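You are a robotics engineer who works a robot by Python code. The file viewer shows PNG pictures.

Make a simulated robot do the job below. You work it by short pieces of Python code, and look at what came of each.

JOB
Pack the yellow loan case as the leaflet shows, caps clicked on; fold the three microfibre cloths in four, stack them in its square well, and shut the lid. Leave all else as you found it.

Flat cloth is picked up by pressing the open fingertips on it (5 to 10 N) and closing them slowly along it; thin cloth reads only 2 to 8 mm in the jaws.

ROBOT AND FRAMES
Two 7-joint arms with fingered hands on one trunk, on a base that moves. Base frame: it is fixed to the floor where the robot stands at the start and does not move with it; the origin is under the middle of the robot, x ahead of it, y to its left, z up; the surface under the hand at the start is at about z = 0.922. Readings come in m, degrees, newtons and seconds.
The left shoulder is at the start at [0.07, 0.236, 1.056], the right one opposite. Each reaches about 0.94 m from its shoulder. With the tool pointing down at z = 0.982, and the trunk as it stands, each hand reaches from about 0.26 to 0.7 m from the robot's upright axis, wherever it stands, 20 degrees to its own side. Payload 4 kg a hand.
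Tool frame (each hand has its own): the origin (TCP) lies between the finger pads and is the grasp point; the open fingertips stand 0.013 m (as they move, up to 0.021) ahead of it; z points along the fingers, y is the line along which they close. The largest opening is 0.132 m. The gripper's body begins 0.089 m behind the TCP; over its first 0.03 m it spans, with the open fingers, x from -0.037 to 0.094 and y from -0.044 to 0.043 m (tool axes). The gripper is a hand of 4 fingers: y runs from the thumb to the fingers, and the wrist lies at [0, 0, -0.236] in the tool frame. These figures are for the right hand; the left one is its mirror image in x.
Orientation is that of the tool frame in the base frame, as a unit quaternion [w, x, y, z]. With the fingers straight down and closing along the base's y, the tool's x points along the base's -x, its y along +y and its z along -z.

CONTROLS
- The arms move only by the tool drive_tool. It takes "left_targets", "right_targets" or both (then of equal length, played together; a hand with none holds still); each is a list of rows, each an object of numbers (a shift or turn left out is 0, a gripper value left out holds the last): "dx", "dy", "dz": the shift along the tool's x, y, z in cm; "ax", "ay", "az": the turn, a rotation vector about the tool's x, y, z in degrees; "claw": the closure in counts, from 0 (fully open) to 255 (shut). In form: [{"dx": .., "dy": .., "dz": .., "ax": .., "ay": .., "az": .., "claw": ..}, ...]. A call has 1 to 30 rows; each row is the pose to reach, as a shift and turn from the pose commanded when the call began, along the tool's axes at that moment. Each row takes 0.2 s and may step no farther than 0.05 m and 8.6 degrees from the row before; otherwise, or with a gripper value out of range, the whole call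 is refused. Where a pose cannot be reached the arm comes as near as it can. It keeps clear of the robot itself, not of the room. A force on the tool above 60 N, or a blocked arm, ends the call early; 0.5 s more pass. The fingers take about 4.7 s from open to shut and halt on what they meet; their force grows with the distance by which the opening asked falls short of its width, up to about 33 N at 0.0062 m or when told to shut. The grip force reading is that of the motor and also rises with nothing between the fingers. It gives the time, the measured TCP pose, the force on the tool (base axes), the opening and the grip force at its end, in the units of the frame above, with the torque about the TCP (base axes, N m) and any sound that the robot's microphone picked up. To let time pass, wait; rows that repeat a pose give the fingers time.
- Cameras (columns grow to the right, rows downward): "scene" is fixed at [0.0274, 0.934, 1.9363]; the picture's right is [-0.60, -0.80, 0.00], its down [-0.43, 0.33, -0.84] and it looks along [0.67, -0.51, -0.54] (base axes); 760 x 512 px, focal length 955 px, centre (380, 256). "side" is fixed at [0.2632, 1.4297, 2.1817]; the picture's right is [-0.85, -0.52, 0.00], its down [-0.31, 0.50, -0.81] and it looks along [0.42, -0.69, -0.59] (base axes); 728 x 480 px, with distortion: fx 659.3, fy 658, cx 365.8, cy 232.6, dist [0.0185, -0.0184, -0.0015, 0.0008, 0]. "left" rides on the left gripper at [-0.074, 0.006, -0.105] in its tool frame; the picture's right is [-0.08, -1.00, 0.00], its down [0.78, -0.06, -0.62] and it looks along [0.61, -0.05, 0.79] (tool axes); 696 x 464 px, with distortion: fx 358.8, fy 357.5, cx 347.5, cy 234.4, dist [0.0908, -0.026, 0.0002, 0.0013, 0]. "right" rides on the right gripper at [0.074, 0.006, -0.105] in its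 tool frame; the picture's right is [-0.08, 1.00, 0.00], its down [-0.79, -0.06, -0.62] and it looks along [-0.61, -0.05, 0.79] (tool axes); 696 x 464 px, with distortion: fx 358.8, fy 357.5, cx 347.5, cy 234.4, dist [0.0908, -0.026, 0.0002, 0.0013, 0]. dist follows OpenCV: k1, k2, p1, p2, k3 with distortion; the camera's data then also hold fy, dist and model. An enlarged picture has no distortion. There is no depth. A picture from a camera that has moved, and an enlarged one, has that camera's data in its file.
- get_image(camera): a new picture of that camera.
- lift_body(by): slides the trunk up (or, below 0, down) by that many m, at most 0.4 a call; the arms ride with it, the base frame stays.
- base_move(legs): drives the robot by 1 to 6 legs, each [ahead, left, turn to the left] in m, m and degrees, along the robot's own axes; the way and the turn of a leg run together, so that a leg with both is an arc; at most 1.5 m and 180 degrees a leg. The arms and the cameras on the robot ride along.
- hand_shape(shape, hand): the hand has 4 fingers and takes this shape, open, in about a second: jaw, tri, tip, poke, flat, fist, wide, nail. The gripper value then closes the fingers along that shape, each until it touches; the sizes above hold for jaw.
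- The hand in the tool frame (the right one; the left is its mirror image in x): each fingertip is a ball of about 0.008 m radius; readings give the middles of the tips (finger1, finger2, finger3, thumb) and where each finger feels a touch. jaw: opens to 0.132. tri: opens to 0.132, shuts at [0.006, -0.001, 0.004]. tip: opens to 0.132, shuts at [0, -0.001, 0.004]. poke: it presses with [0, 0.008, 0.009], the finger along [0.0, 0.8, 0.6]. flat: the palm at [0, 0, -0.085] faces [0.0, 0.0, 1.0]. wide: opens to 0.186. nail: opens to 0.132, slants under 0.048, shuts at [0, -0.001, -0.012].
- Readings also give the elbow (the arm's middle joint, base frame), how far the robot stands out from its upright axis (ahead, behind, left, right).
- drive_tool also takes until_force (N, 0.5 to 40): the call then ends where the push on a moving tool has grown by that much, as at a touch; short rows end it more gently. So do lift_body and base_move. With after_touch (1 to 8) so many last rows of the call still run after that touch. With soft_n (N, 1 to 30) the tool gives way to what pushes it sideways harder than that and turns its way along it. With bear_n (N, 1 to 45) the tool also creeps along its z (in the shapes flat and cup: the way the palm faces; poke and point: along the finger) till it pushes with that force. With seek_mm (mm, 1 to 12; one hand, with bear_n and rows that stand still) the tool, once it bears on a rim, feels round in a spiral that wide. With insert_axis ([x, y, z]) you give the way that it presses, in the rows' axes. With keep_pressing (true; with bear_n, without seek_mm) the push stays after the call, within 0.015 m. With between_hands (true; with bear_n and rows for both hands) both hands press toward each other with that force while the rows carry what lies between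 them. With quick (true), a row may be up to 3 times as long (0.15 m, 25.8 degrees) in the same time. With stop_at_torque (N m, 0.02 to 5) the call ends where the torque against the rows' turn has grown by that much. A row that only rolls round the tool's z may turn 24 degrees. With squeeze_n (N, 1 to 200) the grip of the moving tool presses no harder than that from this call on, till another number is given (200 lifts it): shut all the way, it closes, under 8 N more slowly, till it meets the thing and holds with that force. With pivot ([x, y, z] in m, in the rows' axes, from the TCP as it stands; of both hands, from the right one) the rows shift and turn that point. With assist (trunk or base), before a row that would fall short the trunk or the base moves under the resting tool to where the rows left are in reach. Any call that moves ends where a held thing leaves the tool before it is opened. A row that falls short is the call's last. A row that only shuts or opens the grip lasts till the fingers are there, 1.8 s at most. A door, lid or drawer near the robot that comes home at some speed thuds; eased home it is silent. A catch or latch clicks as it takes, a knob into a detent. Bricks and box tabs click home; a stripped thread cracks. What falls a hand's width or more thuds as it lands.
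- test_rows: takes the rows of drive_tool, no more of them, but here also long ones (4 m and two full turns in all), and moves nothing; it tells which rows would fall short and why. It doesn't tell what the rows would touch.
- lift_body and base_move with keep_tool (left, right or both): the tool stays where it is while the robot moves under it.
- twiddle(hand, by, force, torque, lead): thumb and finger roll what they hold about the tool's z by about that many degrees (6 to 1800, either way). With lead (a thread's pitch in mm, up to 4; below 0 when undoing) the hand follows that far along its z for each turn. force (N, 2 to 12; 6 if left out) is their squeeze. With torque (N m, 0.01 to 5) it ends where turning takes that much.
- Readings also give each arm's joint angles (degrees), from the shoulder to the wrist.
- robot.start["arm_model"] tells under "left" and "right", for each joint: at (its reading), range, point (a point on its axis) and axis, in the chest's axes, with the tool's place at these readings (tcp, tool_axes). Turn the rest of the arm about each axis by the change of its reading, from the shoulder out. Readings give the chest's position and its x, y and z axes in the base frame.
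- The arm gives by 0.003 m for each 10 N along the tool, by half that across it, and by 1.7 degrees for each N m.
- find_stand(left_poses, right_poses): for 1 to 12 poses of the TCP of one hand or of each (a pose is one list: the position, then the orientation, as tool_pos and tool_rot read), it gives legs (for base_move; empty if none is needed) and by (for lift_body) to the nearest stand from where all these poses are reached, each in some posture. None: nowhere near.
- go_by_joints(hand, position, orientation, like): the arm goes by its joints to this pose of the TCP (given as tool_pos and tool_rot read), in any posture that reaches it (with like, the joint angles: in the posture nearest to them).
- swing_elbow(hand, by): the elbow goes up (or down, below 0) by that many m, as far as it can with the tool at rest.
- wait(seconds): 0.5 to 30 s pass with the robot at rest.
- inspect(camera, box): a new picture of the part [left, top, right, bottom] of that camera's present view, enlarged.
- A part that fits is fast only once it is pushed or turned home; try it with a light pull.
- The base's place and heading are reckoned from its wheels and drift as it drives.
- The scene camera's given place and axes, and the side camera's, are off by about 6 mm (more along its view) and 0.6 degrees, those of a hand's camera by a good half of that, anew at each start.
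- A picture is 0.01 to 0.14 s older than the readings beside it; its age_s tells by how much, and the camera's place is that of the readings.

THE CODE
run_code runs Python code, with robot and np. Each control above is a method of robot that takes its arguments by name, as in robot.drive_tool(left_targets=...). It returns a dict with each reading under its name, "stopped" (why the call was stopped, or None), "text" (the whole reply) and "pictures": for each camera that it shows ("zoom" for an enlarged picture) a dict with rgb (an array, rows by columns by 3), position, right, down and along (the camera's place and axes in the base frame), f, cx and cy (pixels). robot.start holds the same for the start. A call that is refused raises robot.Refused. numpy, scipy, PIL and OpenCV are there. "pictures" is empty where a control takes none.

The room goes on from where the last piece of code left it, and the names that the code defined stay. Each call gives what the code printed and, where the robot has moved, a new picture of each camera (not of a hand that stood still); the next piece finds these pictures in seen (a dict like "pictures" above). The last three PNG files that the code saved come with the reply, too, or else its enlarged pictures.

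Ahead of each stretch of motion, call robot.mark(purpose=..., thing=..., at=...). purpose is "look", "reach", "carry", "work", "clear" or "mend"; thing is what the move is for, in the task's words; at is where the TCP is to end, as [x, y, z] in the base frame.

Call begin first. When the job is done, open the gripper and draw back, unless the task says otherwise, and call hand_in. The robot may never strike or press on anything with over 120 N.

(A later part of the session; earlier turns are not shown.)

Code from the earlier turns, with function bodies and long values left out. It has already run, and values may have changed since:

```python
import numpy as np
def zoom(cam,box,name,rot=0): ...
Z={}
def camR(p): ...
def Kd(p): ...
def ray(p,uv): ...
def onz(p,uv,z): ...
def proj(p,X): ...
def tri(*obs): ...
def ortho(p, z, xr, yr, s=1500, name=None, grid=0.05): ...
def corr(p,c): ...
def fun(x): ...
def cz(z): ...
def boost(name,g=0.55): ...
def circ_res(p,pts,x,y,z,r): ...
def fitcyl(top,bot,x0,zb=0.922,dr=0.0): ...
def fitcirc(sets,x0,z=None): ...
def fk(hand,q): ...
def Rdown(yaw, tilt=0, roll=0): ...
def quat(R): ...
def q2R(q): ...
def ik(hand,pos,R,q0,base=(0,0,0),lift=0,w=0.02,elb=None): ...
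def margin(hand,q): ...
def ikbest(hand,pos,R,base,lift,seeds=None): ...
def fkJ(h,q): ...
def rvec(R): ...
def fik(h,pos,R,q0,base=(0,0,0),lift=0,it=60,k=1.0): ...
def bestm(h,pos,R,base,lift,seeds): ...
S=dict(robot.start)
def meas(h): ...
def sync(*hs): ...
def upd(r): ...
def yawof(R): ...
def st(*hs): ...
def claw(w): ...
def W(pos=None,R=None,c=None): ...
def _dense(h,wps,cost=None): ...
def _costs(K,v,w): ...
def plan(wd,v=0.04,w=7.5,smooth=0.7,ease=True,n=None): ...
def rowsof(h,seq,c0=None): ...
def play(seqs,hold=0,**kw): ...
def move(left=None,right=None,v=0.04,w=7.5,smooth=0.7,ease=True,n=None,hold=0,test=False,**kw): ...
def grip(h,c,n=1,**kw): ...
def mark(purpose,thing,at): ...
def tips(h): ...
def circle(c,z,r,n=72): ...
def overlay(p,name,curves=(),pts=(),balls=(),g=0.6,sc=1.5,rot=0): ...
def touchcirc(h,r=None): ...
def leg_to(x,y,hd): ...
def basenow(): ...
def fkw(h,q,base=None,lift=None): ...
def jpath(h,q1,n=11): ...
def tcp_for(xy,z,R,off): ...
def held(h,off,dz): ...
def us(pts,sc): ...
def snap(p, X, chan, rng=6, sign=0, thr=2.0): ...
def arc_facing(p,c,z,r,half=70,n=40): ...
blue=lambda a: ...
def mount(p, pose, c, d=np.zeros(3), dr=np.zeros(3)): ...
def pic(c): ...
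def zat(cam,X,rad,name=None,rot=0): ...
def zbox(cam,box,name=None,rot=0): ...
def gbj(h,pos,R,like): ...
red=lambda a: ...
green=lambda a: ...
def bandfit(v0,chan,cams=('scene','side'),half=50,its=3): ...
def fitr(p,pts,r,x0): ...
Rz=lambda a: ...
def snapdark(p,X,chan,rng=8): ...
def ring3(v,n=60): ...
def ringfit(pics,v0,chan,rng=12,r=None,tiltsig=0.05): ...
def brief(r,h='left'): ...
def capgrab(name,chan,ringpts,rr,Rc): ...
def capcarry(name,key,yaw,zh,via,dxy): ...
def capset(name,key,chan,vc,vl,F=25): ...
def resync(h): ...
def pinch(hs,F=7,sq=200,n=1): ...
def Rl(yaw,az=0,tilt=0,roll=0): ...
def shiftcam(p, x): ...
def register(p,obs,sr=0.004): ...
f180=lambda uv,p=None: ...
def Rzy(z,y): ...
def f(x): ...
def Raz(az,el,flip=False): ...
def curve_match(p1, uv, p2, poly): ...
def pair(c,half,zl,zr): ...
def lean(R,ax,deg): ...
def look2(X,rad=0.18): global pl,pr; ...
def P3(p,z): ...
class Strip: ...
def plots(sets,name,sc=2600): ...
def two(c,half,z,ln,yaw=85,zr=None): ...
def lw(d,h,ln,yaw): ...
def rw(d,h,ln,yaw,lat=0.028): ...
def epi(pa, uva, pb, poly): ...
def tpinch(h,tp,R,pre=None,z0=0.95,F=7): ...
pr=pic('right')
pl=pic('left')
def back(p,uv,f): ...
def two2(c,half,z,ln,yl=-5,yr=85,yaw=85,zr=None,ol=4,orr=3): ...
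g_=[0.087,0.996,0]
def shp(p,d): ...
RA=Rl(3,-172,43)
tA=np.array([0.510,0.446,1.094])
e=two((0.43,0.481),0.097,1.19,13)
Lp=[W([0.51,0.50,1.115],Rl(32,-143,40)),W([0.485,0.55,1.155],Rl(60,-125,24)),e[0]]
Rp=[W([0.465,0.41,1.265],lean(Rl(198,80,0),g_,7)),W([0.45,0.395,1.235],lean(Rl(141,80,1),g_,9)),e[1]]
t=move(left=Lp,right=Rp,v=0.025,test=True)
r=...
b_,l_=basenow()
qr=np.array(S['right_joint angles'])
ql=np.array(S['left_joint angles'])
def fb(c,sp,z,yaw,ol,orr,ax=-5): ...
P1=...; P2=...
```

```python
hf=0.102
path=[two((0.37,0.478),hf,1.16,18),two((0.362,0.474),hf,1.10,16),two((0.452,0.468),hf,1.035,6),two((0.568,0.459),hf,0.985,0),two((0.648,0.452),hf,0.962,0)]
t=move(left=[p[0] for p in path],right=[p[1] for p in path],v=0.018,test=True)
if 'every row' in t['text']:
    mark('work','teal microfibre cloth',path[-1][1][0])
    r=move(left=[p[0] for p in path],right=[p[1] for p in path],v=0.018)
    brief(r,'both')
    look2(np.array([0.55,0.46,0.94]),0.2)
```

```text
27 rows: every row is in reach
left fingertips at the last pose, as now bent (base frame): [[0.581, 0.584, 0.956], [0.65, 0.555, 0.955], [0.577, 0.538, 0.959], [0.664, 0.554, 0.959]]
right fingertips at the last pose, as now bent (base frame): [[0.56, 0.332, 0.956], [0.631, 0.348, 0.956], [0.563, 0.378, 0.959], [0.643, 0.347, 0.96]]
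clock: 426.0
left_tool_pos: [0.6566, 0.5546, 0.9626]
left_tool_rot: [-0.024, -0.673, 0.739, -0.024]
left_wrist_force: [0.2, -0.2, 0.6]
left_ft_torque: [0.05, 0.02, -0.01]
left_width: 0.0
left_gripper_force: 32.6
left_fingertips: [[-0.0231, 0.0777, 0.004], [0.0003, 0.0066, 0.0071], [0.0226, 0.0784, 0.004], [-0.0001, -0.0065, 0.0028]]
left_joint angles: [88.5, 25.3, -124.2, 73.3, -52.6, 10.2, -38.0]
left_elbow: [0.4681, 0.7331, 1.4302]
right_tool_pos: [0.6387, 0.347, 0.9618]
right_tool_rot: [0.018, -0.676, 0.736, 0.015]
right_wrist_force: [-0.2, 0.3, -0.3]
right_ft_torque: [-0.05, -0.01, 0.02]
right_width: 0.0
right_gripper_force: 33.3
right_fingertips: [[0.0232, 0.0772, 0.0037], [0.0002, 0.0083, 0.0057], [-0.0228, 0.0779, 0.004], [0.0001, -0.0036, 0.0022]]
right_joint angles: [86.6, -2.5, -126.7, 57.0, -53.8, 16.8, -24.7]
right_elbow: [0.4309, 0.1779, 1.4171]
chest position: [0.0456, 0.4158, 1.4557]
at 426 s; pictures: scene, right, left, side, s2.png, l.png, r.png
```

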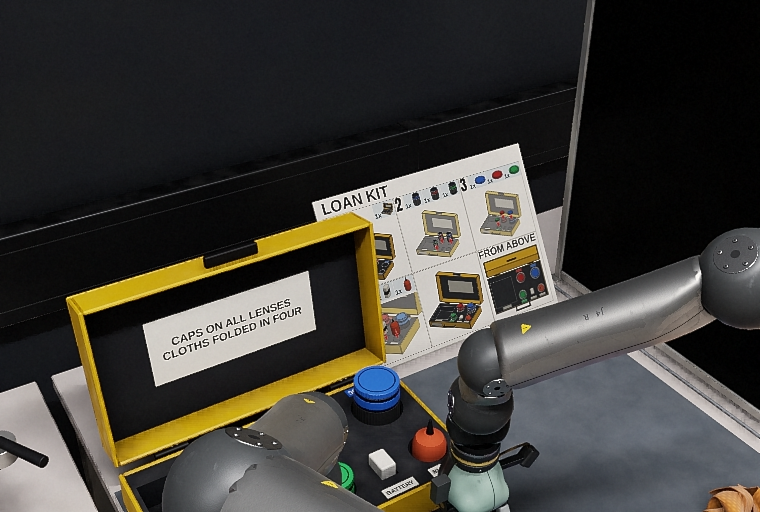

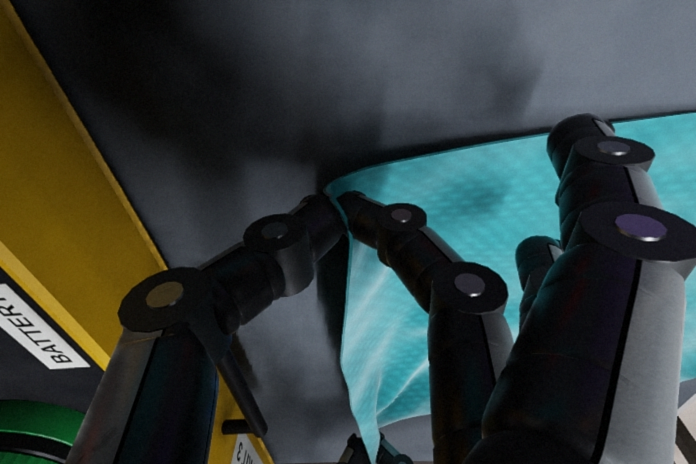

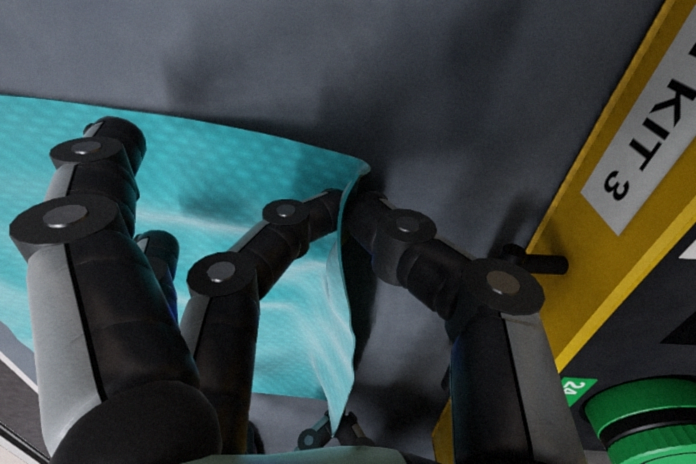

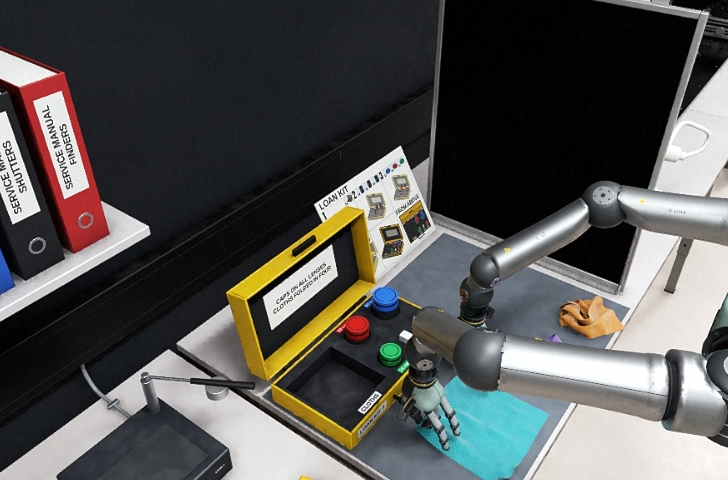

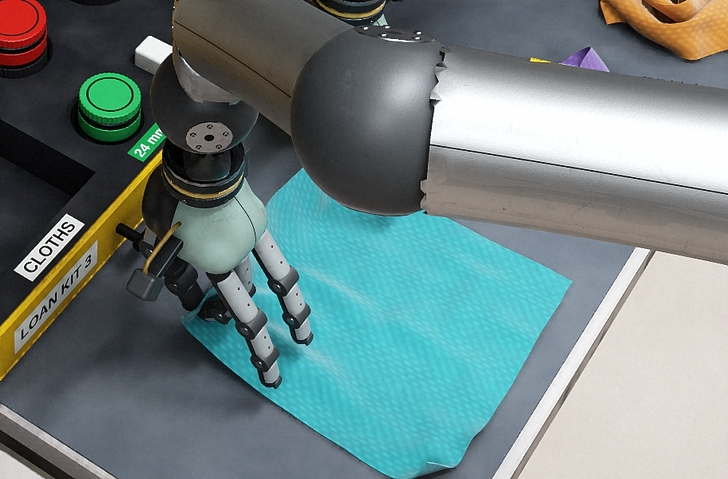

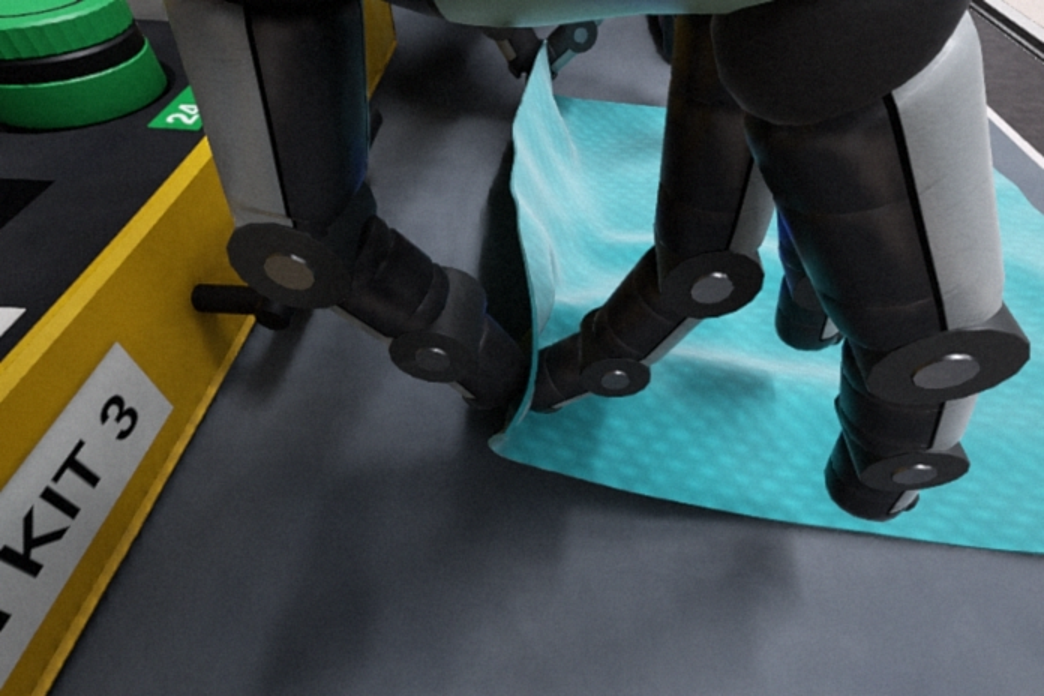

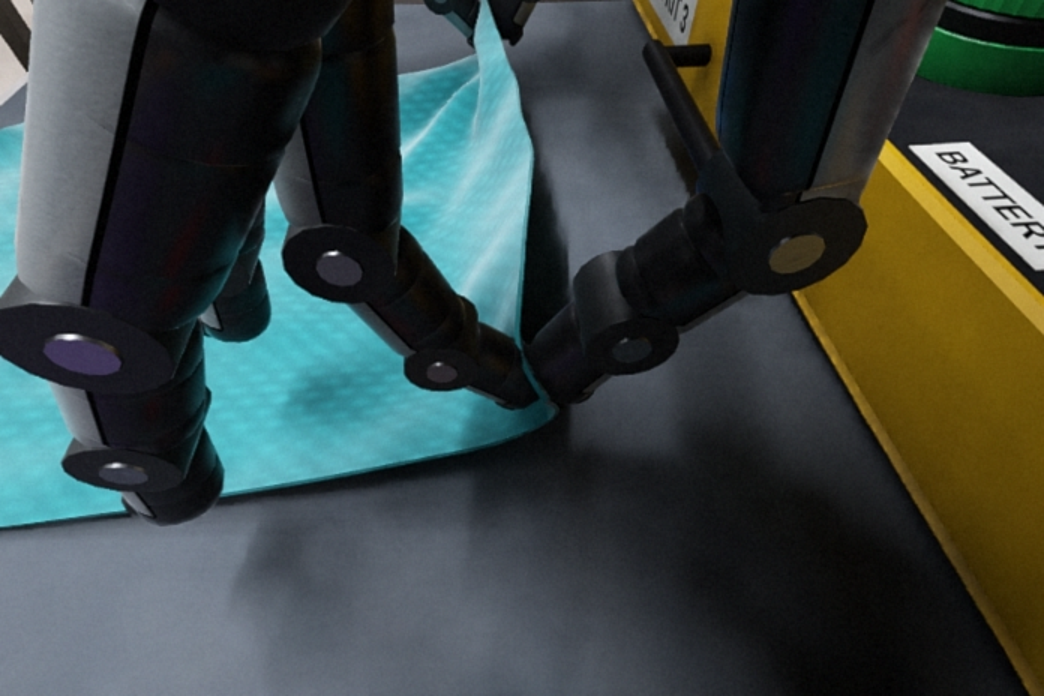

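```python
z=zat('side',np.array([0.52,0.47,0.925]),0.2)
ortho(z,0.925,(0.38,0.72),(0.28,0.64),2400,'o.png',0.02)
zat('side',np.array([0.45,0.57,0.925]),0.05,'a.png')
```

```text
at 429 s; pictures: o.png, a.png
```

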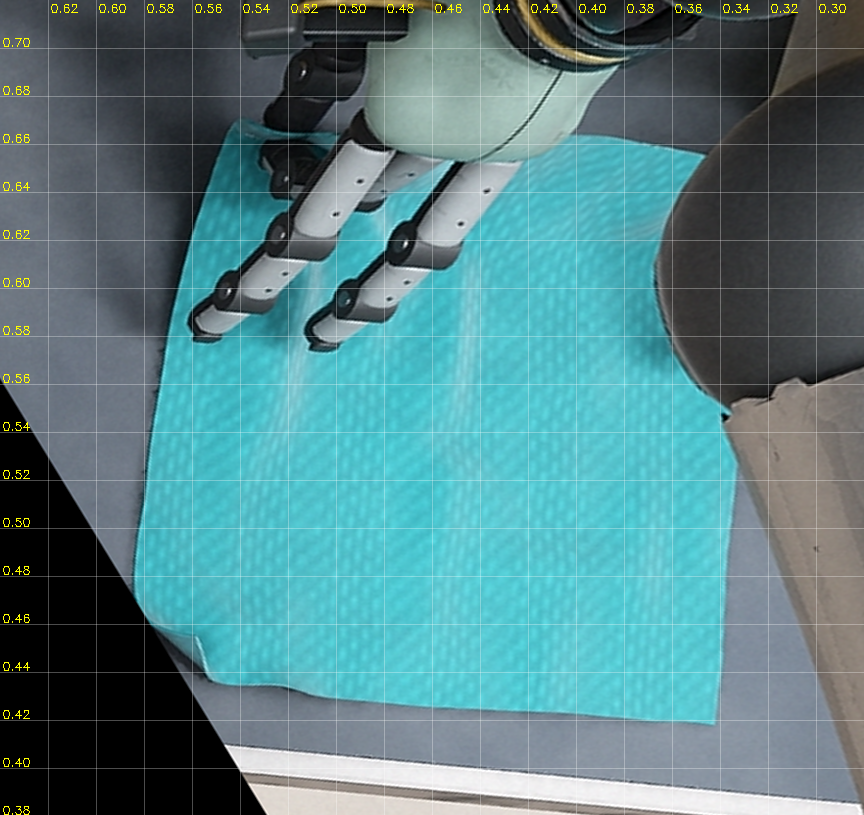

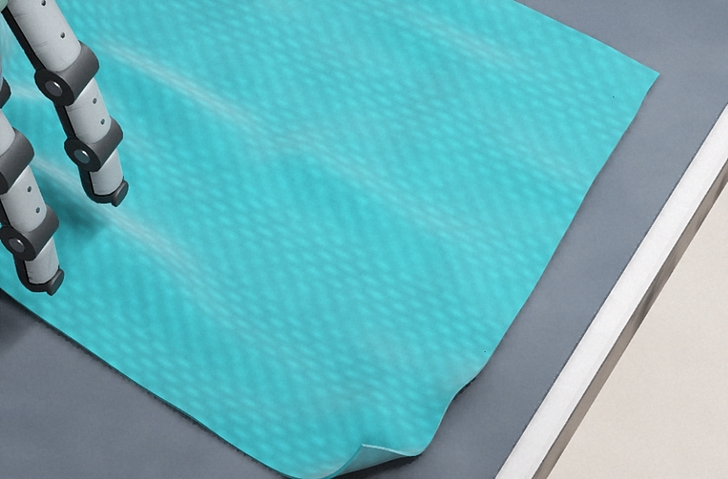

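```python
f_=np.array([np.cos(np.radians(-5)),np.sin(np.radians(-5))])
cd=lambda d: np.array([0.648,0.452])-(0.222-d)*f_
path=[two(cd(0.20),hf,0.975,0),two(cd(0.155),hf,0.980,-3),two(cd(0.10),hf,0.971,-9),two(cd(0.07),hf,0.960,-14)]
fin=[two(cd(0.045),hf,0.95,-18)]
t=move(left=[p[0] for p in path+fin],right=[p[1] for p in path+fin],v=0.012,test=True)
if 'every row' in t['text']:
    mark('work','teal microfibre cloth',fin[-1][1][0])
    r=move(left=[p[0] for p in path],right=[p[1] for p in path],v=0.012)
    brief(r,'both')
    look2(np.array([0.52,0.46,0.94]),0.2)
```

```text
17 rows: every row is in reach
left fingertips at the last pose, as now bent (base frame): [[0.41, 0.599, 0.921], [0.476, 0.57, 0.942], [0.405, 0.554, 0.924], [0.488, 0.569, 0.95]]
right fingertips at the last pose, as now bent (base frame): [[0.389, 0.347, 0.921], [0.457, 0.364, 0.942], [0.392, 0.393, 0.923], [0.467, 0.363, 0.949]]
clock: 435.1
left_tool_pos: [0.5051, 0.5684, 0.96]
left_tool_rot: [0.059, -0.667, 0.734, -0.115]
left_wrist_force: [-0.2, -0.2, 0.7]
left_ft_torque: [0.05, -0.03, 0.02]
left_width: 0.0
left_gripper_force: 33.1
left_fingertips: [[-0.0231, 0.0777, 0.004], [0.0003, 0.0066, 0.0071], [0.0226, 0.0784, 0.004], [-0.0001, -0.0055, 0.0017]]
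left_joint angles: [85.3, 44.9, -124.0, 117.2, -46.8, -30.8, -26.4]
left_elbow: [0.417, 0.8408, 1.4171]
right_tool_pos: [0.4872, 0.36, 0.9602]
right_tool_rot: [0.099, -0.672, 0.731, -0.072]
right_wrist_force: [0.1, 0.3, -0.1]
right_ft_torque: [-0.04, 0.03, 0.0]
right_width: 0.0
right_gripper_force: 32.9
right_fingertips: [[0.0232, 0.0772, 0.0037], [-0.0003, 0.0079, 0.0073], [-0.0228, 0.0779, 0.004], [0.0001, -0.0036, 0.0022]]
right_joint angles: [88.2, 7.8, -124.7, 104.2, -54.1, -24.0, 2.3]
right_elbow: [0.427, 0.1171, 1.4269]
chest position: [0.0444, 0.4158, 1.4558]
at 435 s; pictures: scene, right, left, side, s2.png, l.png, r.png
```

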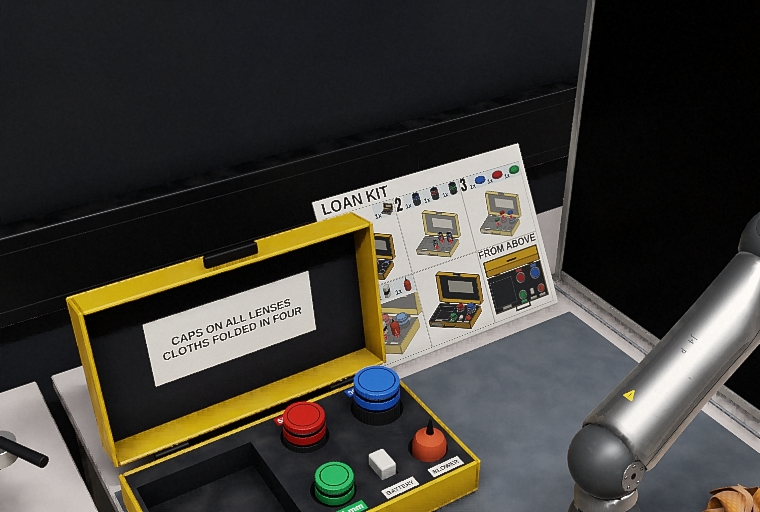

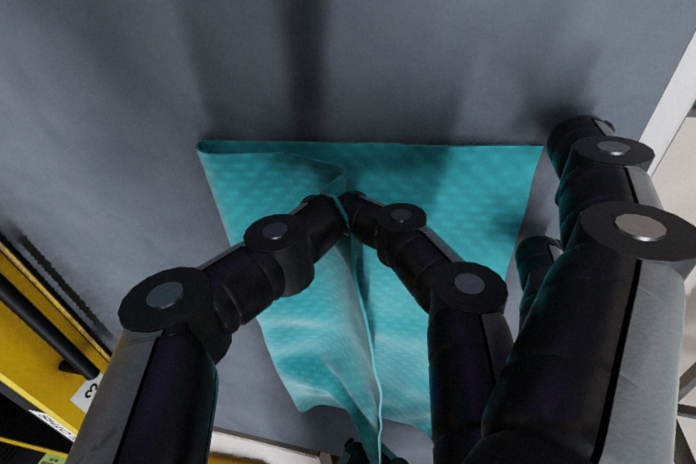

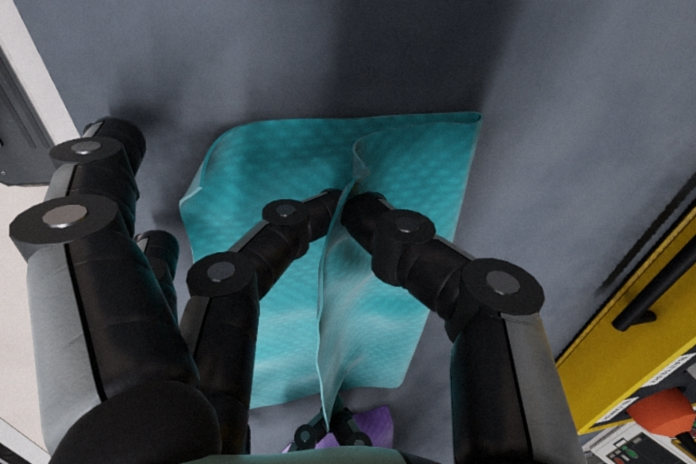

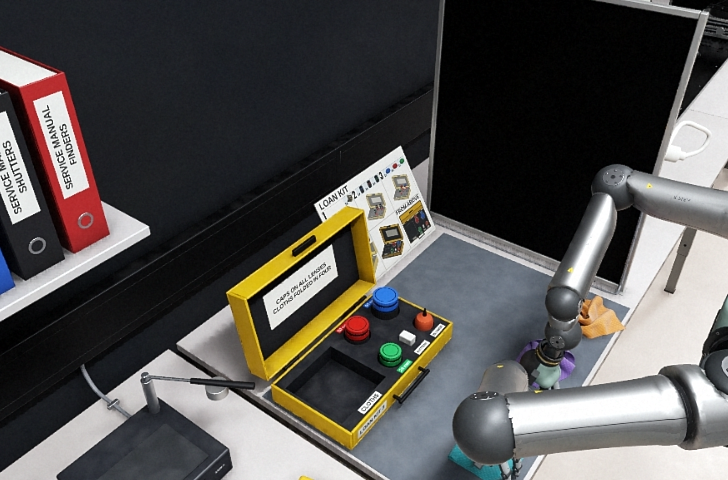

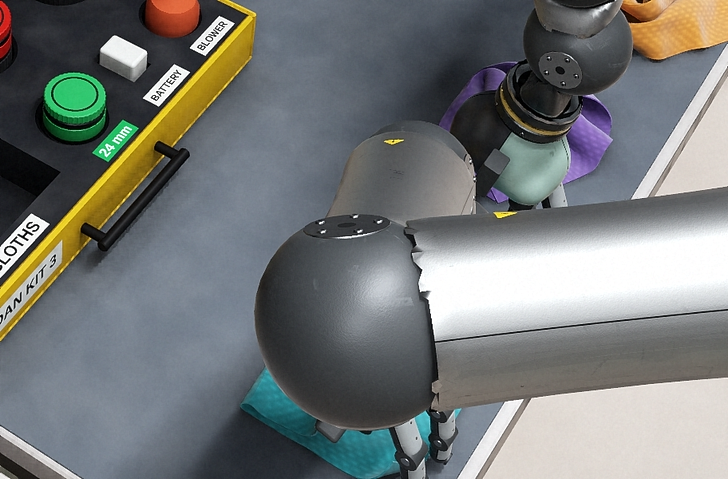

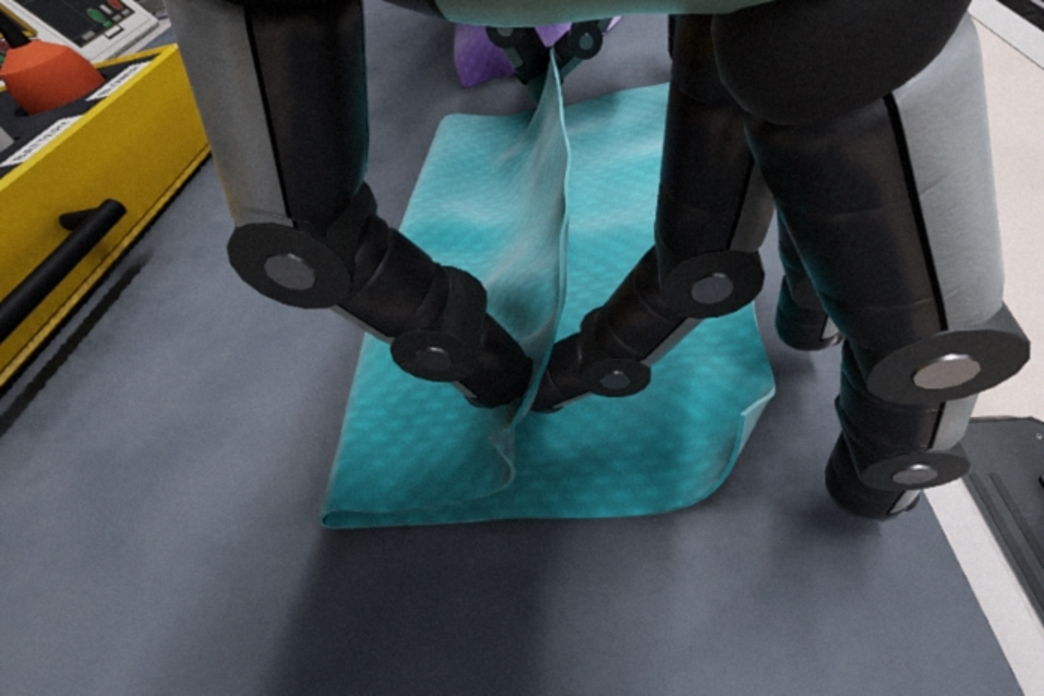

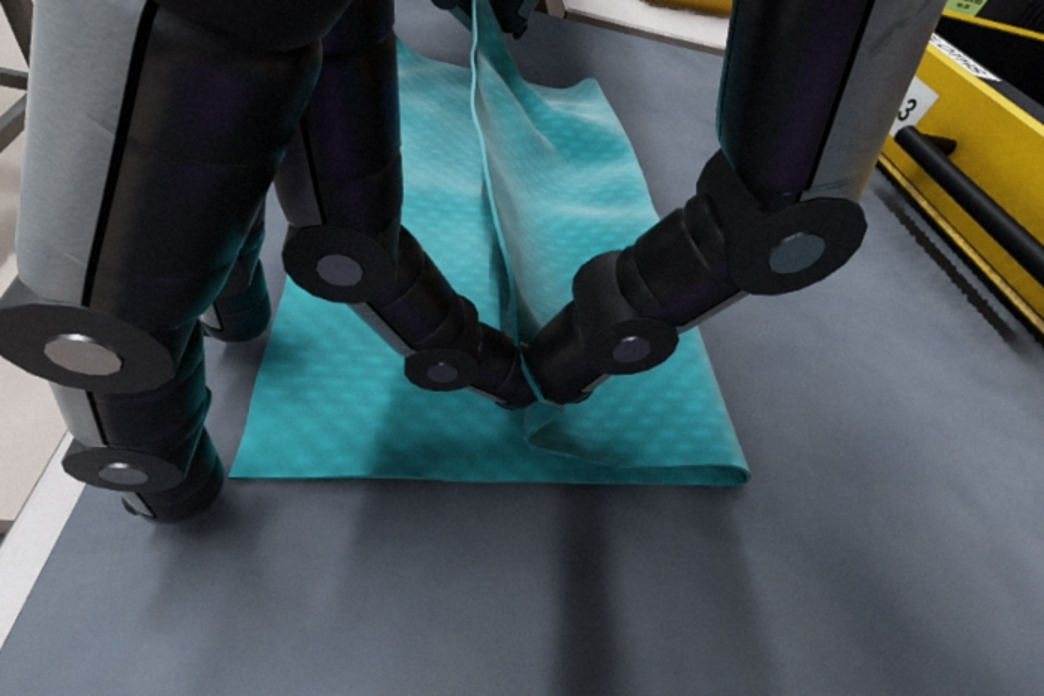

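```python
def hv(p,uv,z): return onz(p,(695-uv[0]/1.5,463-uv[1]/1.5),z)
print('R D',hv(pr,(231,477),0.925),'crease',hv(pr,(749,475),0.927),'far crease',hv(pr,(597,82),0.927))
print('L crease',hv(pl,(323,520),0.927),'near',hv(pl,(775,390),0.925),hv(pl,(755,310),0.925),'far crease',hv(pl,(442,117),0.927))
ortho(pl,0.925,(0.40,0.62),(0.30,0.62),2400,'a.png',0.02)
ortho(pr,0.925,(0.40,0.62),(0.30,0.62),2400,'b.png',0.02)
```

```text
R D [0.419 0.351 0.925] crease [0.558 0.345 0.927] far crease [0.579 0.606 0.927]
L crease [0.57  0.586 0.927] near [0.441 0.563 0.925] [0.438 0.533 0.925] far crease [0.558 0.339 0.927]
at 435 s; pictures: a.png, b.png
```

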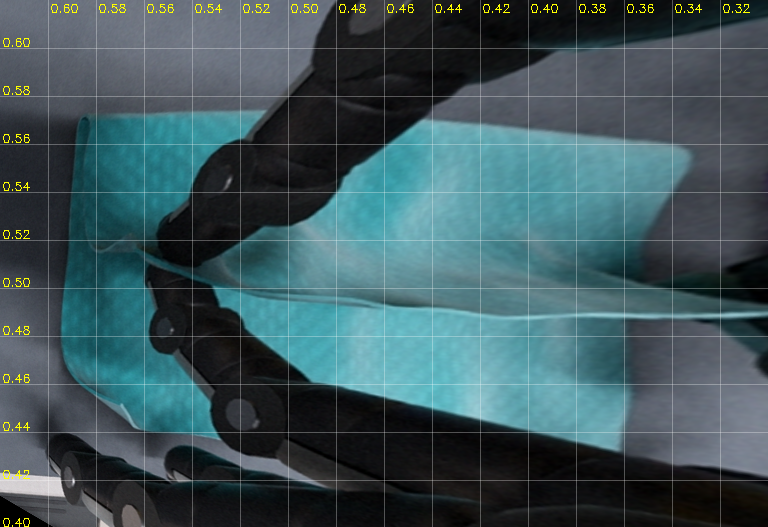

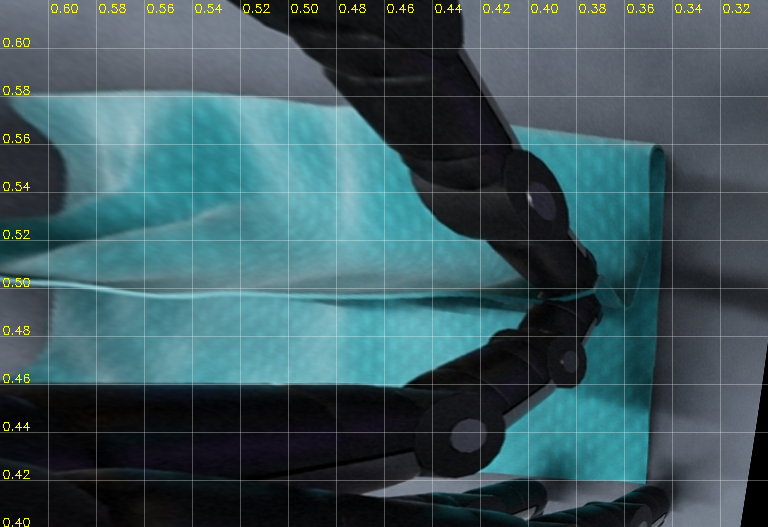

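```python
a,b=two(cd(0.047),hf,0.951,-2)
a=W(a[0]+np.r_[f_*0.002,0]+[0,0.002,0],a[1]); b=W(b[0]-np.r_[f_*0.002,0]+[0,-0.002,0],b[1])
r=move(left=[a],right=[b],v=0.008,w=4)
brief(r,'both')
pl=pic('left');pr=pic('right')
ortho(pl,0.925,(0.40,0.62),(0.30,0.62),2400,'a.png',0.02)
ortho(pr,0.925,(0.40,0.62),(0.30,0.62),2400,'b.png',0.02)
```

```text
clock: 436.6
left_tool_pos: [0.484, 0.5718, 0.9517]
left_tool_rot: [-0.013, -0.674, 0.738, -0.037]
left_wrist_force: [0.2, -0.5, 0.8]
left_ft_torque: [0.05, 0.02, 0.0]
left_width: 0.0
left_gripper_force: 33.5
left_fingertips: [[-0.0231, 0.0777, 0.004], [0.0003, 0.0066, 0.0071], [0.0226, 0.0784, 0.004], [-0.0005, -0.0056, 0.0027]]
left_joint angles: [85.4, 42.5, -122.4, 111.8, -52.9, -16.1, -24.9]
left_elbow: [0.425, 0.8291, 1.4179]
right_tool_pos: [0.4619, 0.3608, 0.9512]
right_tool_rot: [0.032, -0.675, 0.737, 0.001]
right_wrist_force: [0.3, 0.5, -0.2]
right_ft_torque: [-0.07, 0.05, 0.02]
right_width: 0.0
right_gripper_force: 32.6
right_fingertips: [[0.0232, 0.0772, 0.0037], [-0.0003, 0.0079, 0.0073], [-0.0228, 0.0779, 0.004], [0.0001, -0.0036, 0.0022]]
right_joint angles: [86.7, 9.0, -122.7, 100.4, -54.7, -11.5, -1.7]
right_elbow: [0.425, 0.11, 1.419]
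chest position: [0.0442, 0.4158, 1.4558]
at 437 s; pictures: scene, right, left, side, a.png, b.png
```

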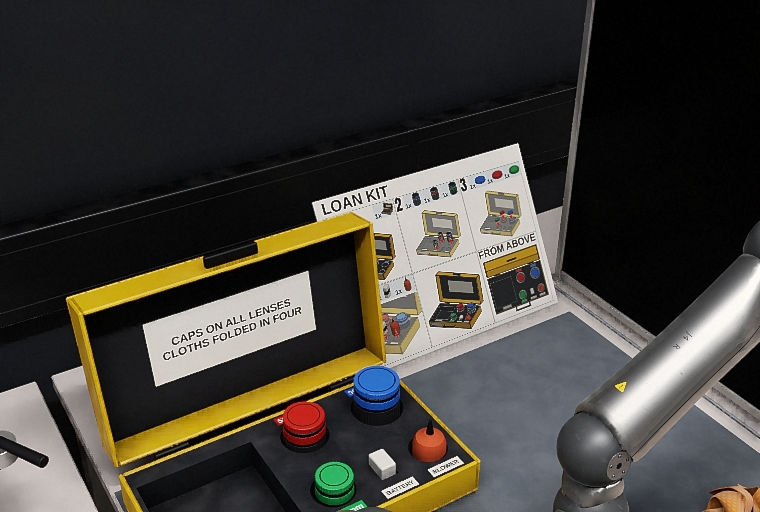

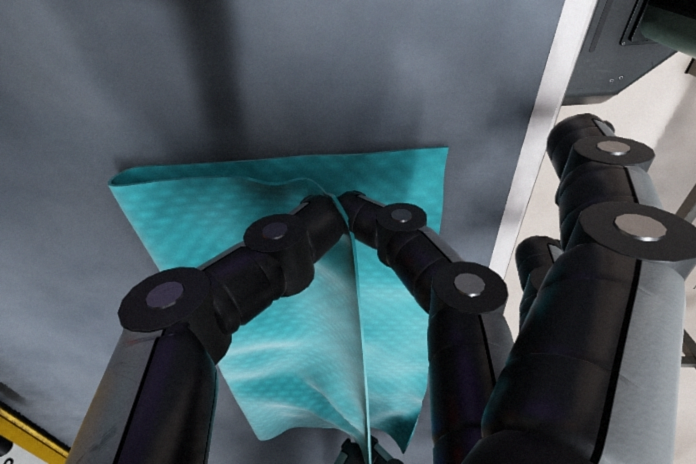

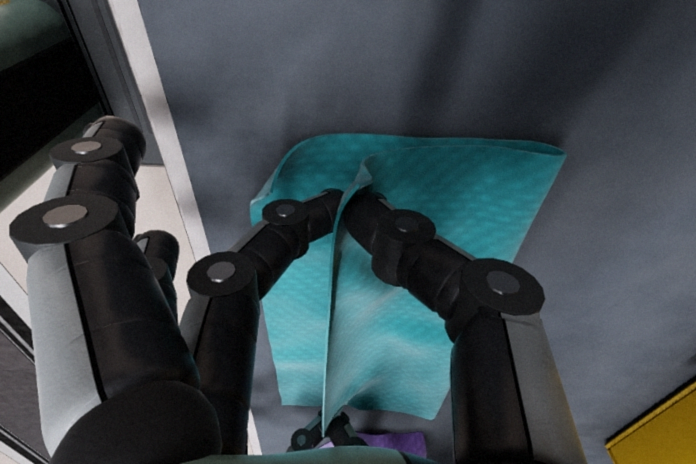

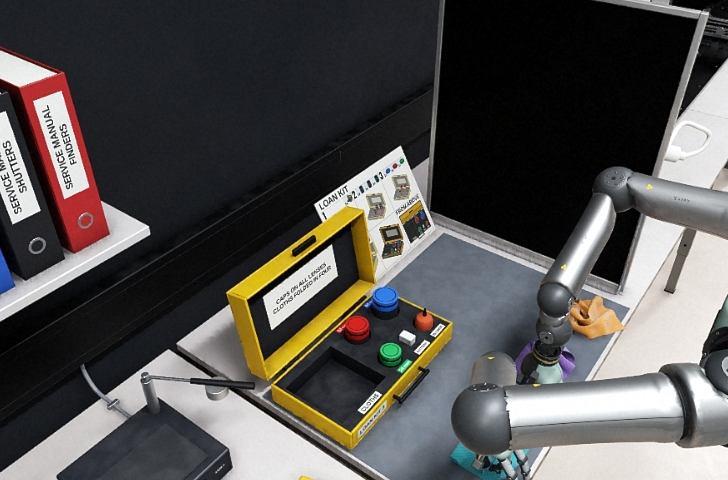

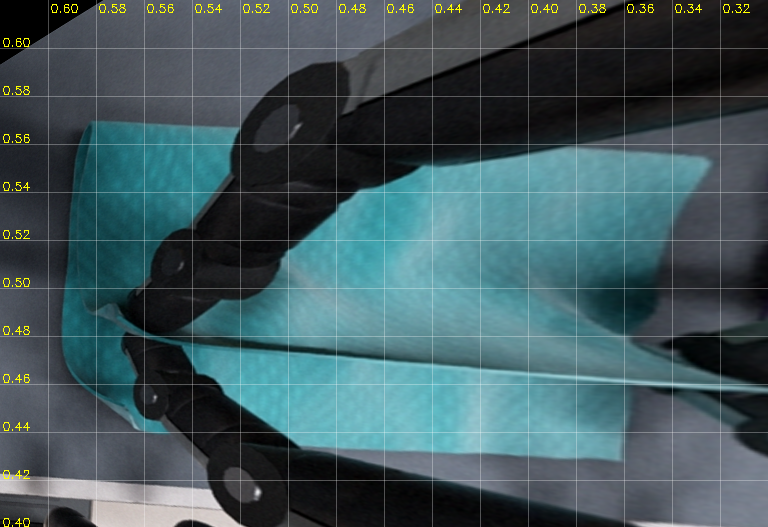

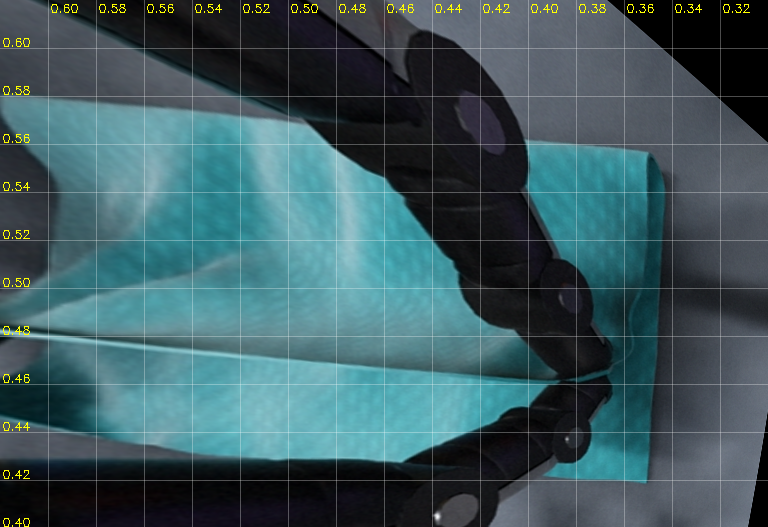

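```python
sh=lambda w,d,dz=0,c=None: W(w[0]+np.r_[f_*d,dz],w[1],c)
r=move(left=[sh(a,-0.005)],right=[sh(b,-0.007)],v=0.008)
r=move(left=[sh(a,-0.005,0,claw(0.024))],right=[sh(b,-0.007,0,claw(0.024))],n=1)
for rl in (-2,2):
    R=Rl(-5,175,7,rl); print(rl,(R@np.array([[-0.023,0.078,0.004],[0,0.007,0.006],[0.023,0.078,0.004],[0,-0.006,0.003],[0,0.022,0.006],[0,-0.022,0.0035]]).T)[2])
mark('clear','teal microfibre cloth',sh(b,-0.03,0.05)[0])
r=move(left=[sh(a,-0.025,0.0),sh(a,-0.033,0.012),sh(a,-0.03,0.045)],right=[sh(b,-0.027,0.0),sh(b,-0.035,0.012),sh(b,-0.032,0.045)],v=0.015)
brief(r,'both')
pl=pic('left');pr=pic('right')
ortho(pl,0.925,(0.40,0.62),(0.30,0.62),2400,'a.png',0.02)
ortho(pr,0.925,(0.40,0.62),(0.30,0.62),2400,'b.png',0.02)
```

```text
-2 [-0.004 -0.006  0.002 -0.003 -0.005 -0.004]
2 [-0.009 -0.006 -0.004 -0.003 -0.007 -0.003]
clock: 440.8
left_tool_pos: [0.4543, 0.575, 0.9966]
left_tool_rot: [-0.015, -0.674, 0.738, -0.037]
left_wrist_force: [0.1, -0.1, 0.2]
left_ft_torque: [0.02, 0.01, 0.0]
left_width: 0.0252
left_gripper_force: 0.1
left_fingertips: [[-0.0227, 0.1034, -0.0121], [-0.0003, 0.0203, 0.0053], [0.0232, 0.1015, -0.0126], [-0.0005, -0.0213, 0.0034]]
left_joint angles: [90.8, 46.1, -122.1, 122.1, -57.5, -16.6, -18.5]
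left_elbow: [0.4151, 0.8461, 1.444]
right_tool_pos: [0.4304, 0.3636, 0.9969]
right_tool_rot: [0.033, -0.675, 0.737, 0.0]
right_wrist_force: [0.1, 0.4, -0.3]
right_ft_torque: [-0.06, 0.02, 0.01]
right_width: 0.0257
right_gripper_force: 0.1
right_fingertips: [[0.0231, 0.1026, -0.0125], [0.0001, 0.02, 0.0055], [-0.0225, 0.1029, -0.0122], [-0.0002, -0.0224, 0.0027]]
right_joint angles: [91.2, 10.3, -119.9, 110.8, -59.1, -12.0, 6.5]
right_elbow: [0.426, 0.103, 1.4482]
chest position: [0.0442, 0.416, 1.4565]
at 441 s; pictures: scene, right, left, side, a.png, b.png
```

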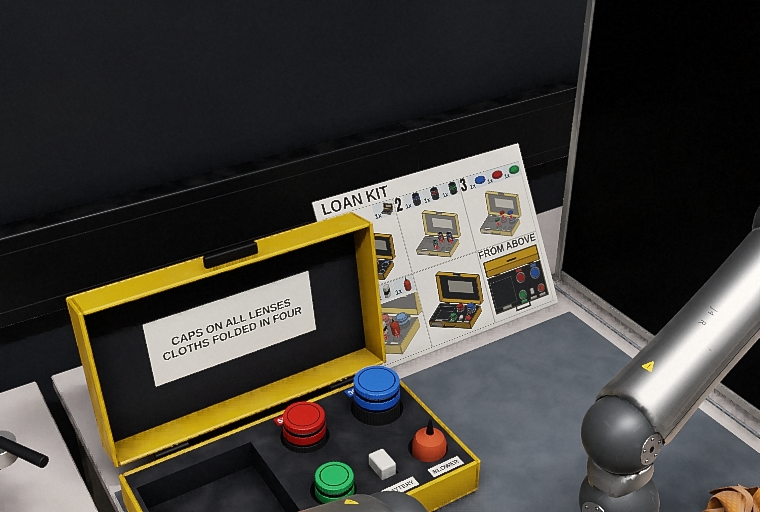

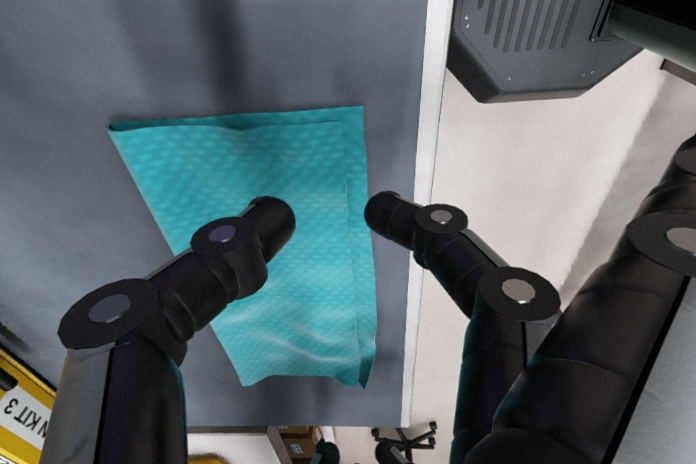

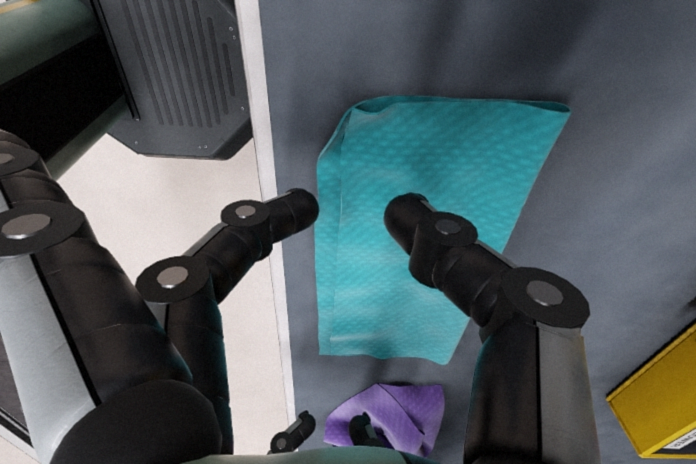

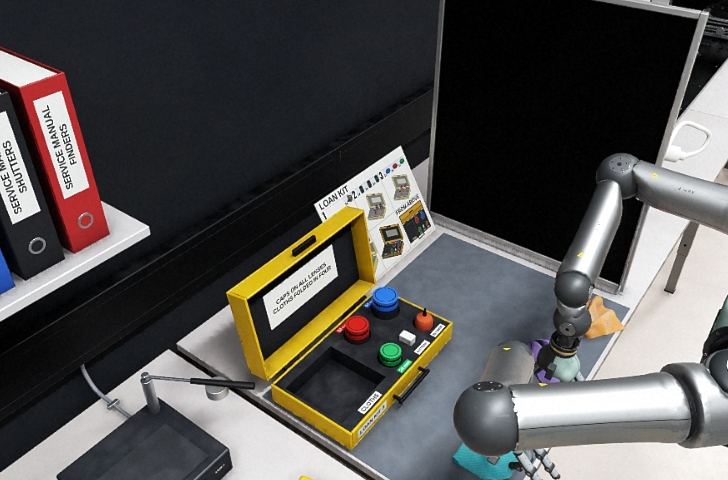

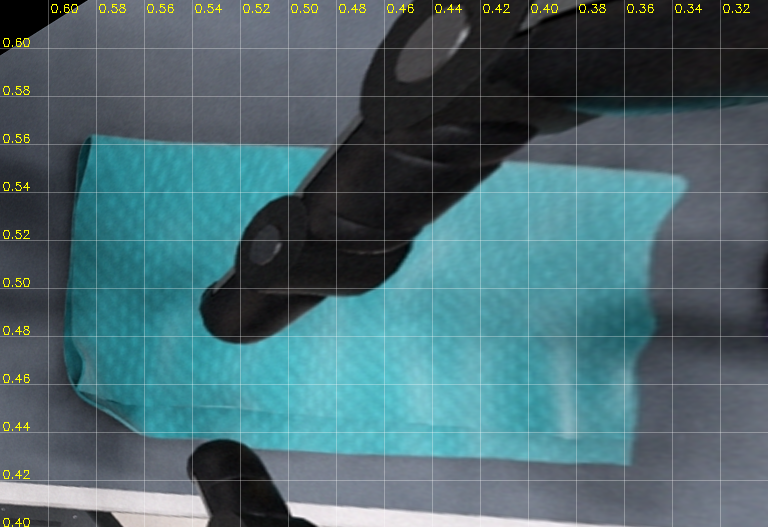

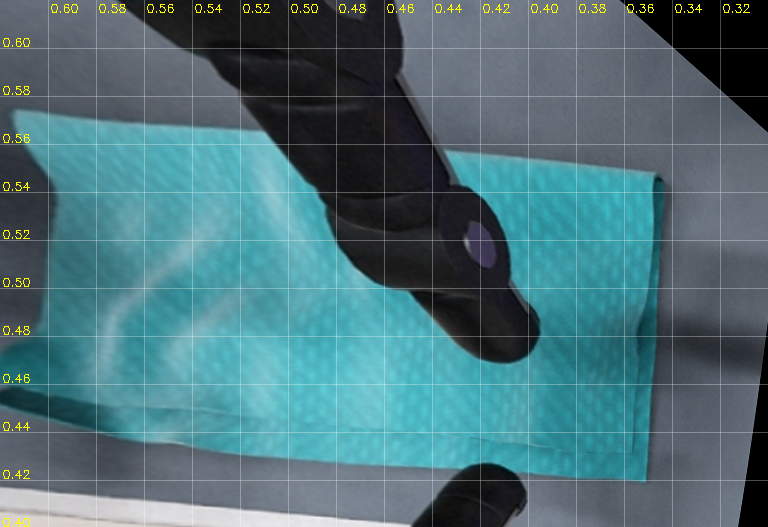

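```python
RLf=Rl(-5,175,7,-2); RRf=Rl(-5,-5,7,-2)
tL=np.array([0.546,0.466]); tR=np.array([0.436,0.473])
cw=claw(0.026)
Lp=[W([0.51,0.555,1.005],Rl(50,-130,7,-1)),W([0.545,0.50,0.995],Rl(15,-165,8,-2)),W(P3(tL+[0.003,0],0.965),RLf,cw)]
Rp=[W([0.425,0.39,1.005],Rl(50,50,6,-1)),W([0.425,0.44,0.995],Rl(15,15,8,-2)),W(P3(tR+[-0.003,0],0.965),RRf,cw)]
t=move(left=Lp,right=Rp,v=0.025,test=True)
if 'every row' in t['text']:
    mark('reach','teal microfibre cloth',P3(tL,0.937))
    r=move(left=Lp,right=Rp,v=0.025)
    brief(r,'both')
    look2(np.array([0.49,0.47,0.96]),0.2)
    ortho(pl,0.925,(0.40,0.62),(0.30,0.62),2400,'a.png',0.02)
    ortho(pr,0.925,(0.40,0.62),(0.30,0.62),2400,'b.png',0.02)
```

```text
Traceback (most recent call last):
  File "code205", line 4, in <module>
    Lp=[W([0.51,0.555,1.005],Rl(50,-130,7,-1)),W([0.545,0.50,0.995],Rl(15,-165,8,-2)),W(P3(tL+[0.003,0],0.965),RLf,cw)]
                                                                                        ~~^^^^^^^^^^^^^^^^^^^^
  File "code121", line 2, in P3
    def P3(p,z): q=np.array(p,float).copy(); q[2]=z; return q
                                             ~^^^
IndexError: index 2 is out of bounds for axis 0 with size 2
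at 441 s; pictures: none, as the robot has not moved
```

```python
def P3(p,z): return np.array([p[0],p[1],z],float)
Lp=[W([0.51,0.555,1.005],Rl(50,-130,7,-1)),W([0.545,0.50,0.995],Rl(15,-165,8,-2)),W(P3(tL+[0.003,0],0.965),RLf,cw)]
Rp=[W([0.425,0.39,1.005],Rl(50,50,6,-1)),W([0.425,0.44,0.995],Rl(15,15,8,-2)),W(P3(tR+[-0.003,0],0.965),RRf,cw)]
t=move(left=Lp,right=Rp,v=0.025,test=True)
if 'every row' in t['text']:
    mark('reach','teal microfibre cloth',P3(tL,0.937))
    r=move(left=Lp,right=Rp,v=0.025)
    brief(r,'both')
    look2(np.array([0.49,0.47,0.96]),0.2)
    ortho(pl,0.925,(0.40,0.62),(0.30,0.62),2400,'a.png',0.02)
    ortho(pr,0.925,(0.40,0.62),(0.30,0.62),2400,'b.png',0.02)
```

```text
14 rows: every row is in reach
left fingertips at the last pose, as now bent (base frame): [[0.582, 0.567, 0.978], [0.55, 0.487, 0.961], [0.537, 0.57, 0.984], [0.546, 0.445, 0.961]]
right fingertips at the last pose, as now bent (base frame): [[0.417, 0.575, 0.977], [0.435, 0.49, 0.961], [0.463, 0.571, 0.983], [0.431, 0.449, 0.961]]
clock: 444.6
left_tool_pos: [0.5484, 0.4668, 0.965]
left_tool_rot: [-0.063, 0.045, 0.997, 0.021]
left_wrist_force: [0.2, -0.4, 0.9]
left_ft_torque: [0.06, 0.01, 0.0]
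left_width: 0.0266
left_gripper_force: 0.1
left_fingertips: [[-0.0227, 0.1034, -0.0121], [0.0002, 0.0214, 0.005], [0.0232, 0.1015, -0.0126], [-0.0003, -0.0225, 0.0041]]
left_joint angles: [90.9, 13.0, -127.0, 84.5, -57.5, 10.3, -107.2]
left_elbow: [0.481, 0.66, 1.4441]
right_tool_pos: [0.433, 0.4707, 0.965]
right_tool_rot: [0.062, 0.043, 0.997, 0.012]
right_wrist_force: [0.4, 0.3, -0.4]
right_ft_torque: [-0.05, 0.05, 0.0]
right_width: 0.0272
right_gripper_force: 0.1
right_fingertips: [[0.0231, 0.1026, -0.0125], [-0.0005, 0.0208, 0.0053], [-0.0225, 0.1029, -0.0122], [0.0, -0.0234, 0.0026]]
right_joint angles: [76.5, -4.9, -109.5, 93.2, -71.6, -21.8, 96.9]
right_elbow: [0.4201, 0.1982, 1.367]
chest position: [0.0449, 0.4156, 1.4573]
at 445 s; pictures: scene, right, left, side, r.png, a.png, b.png
```

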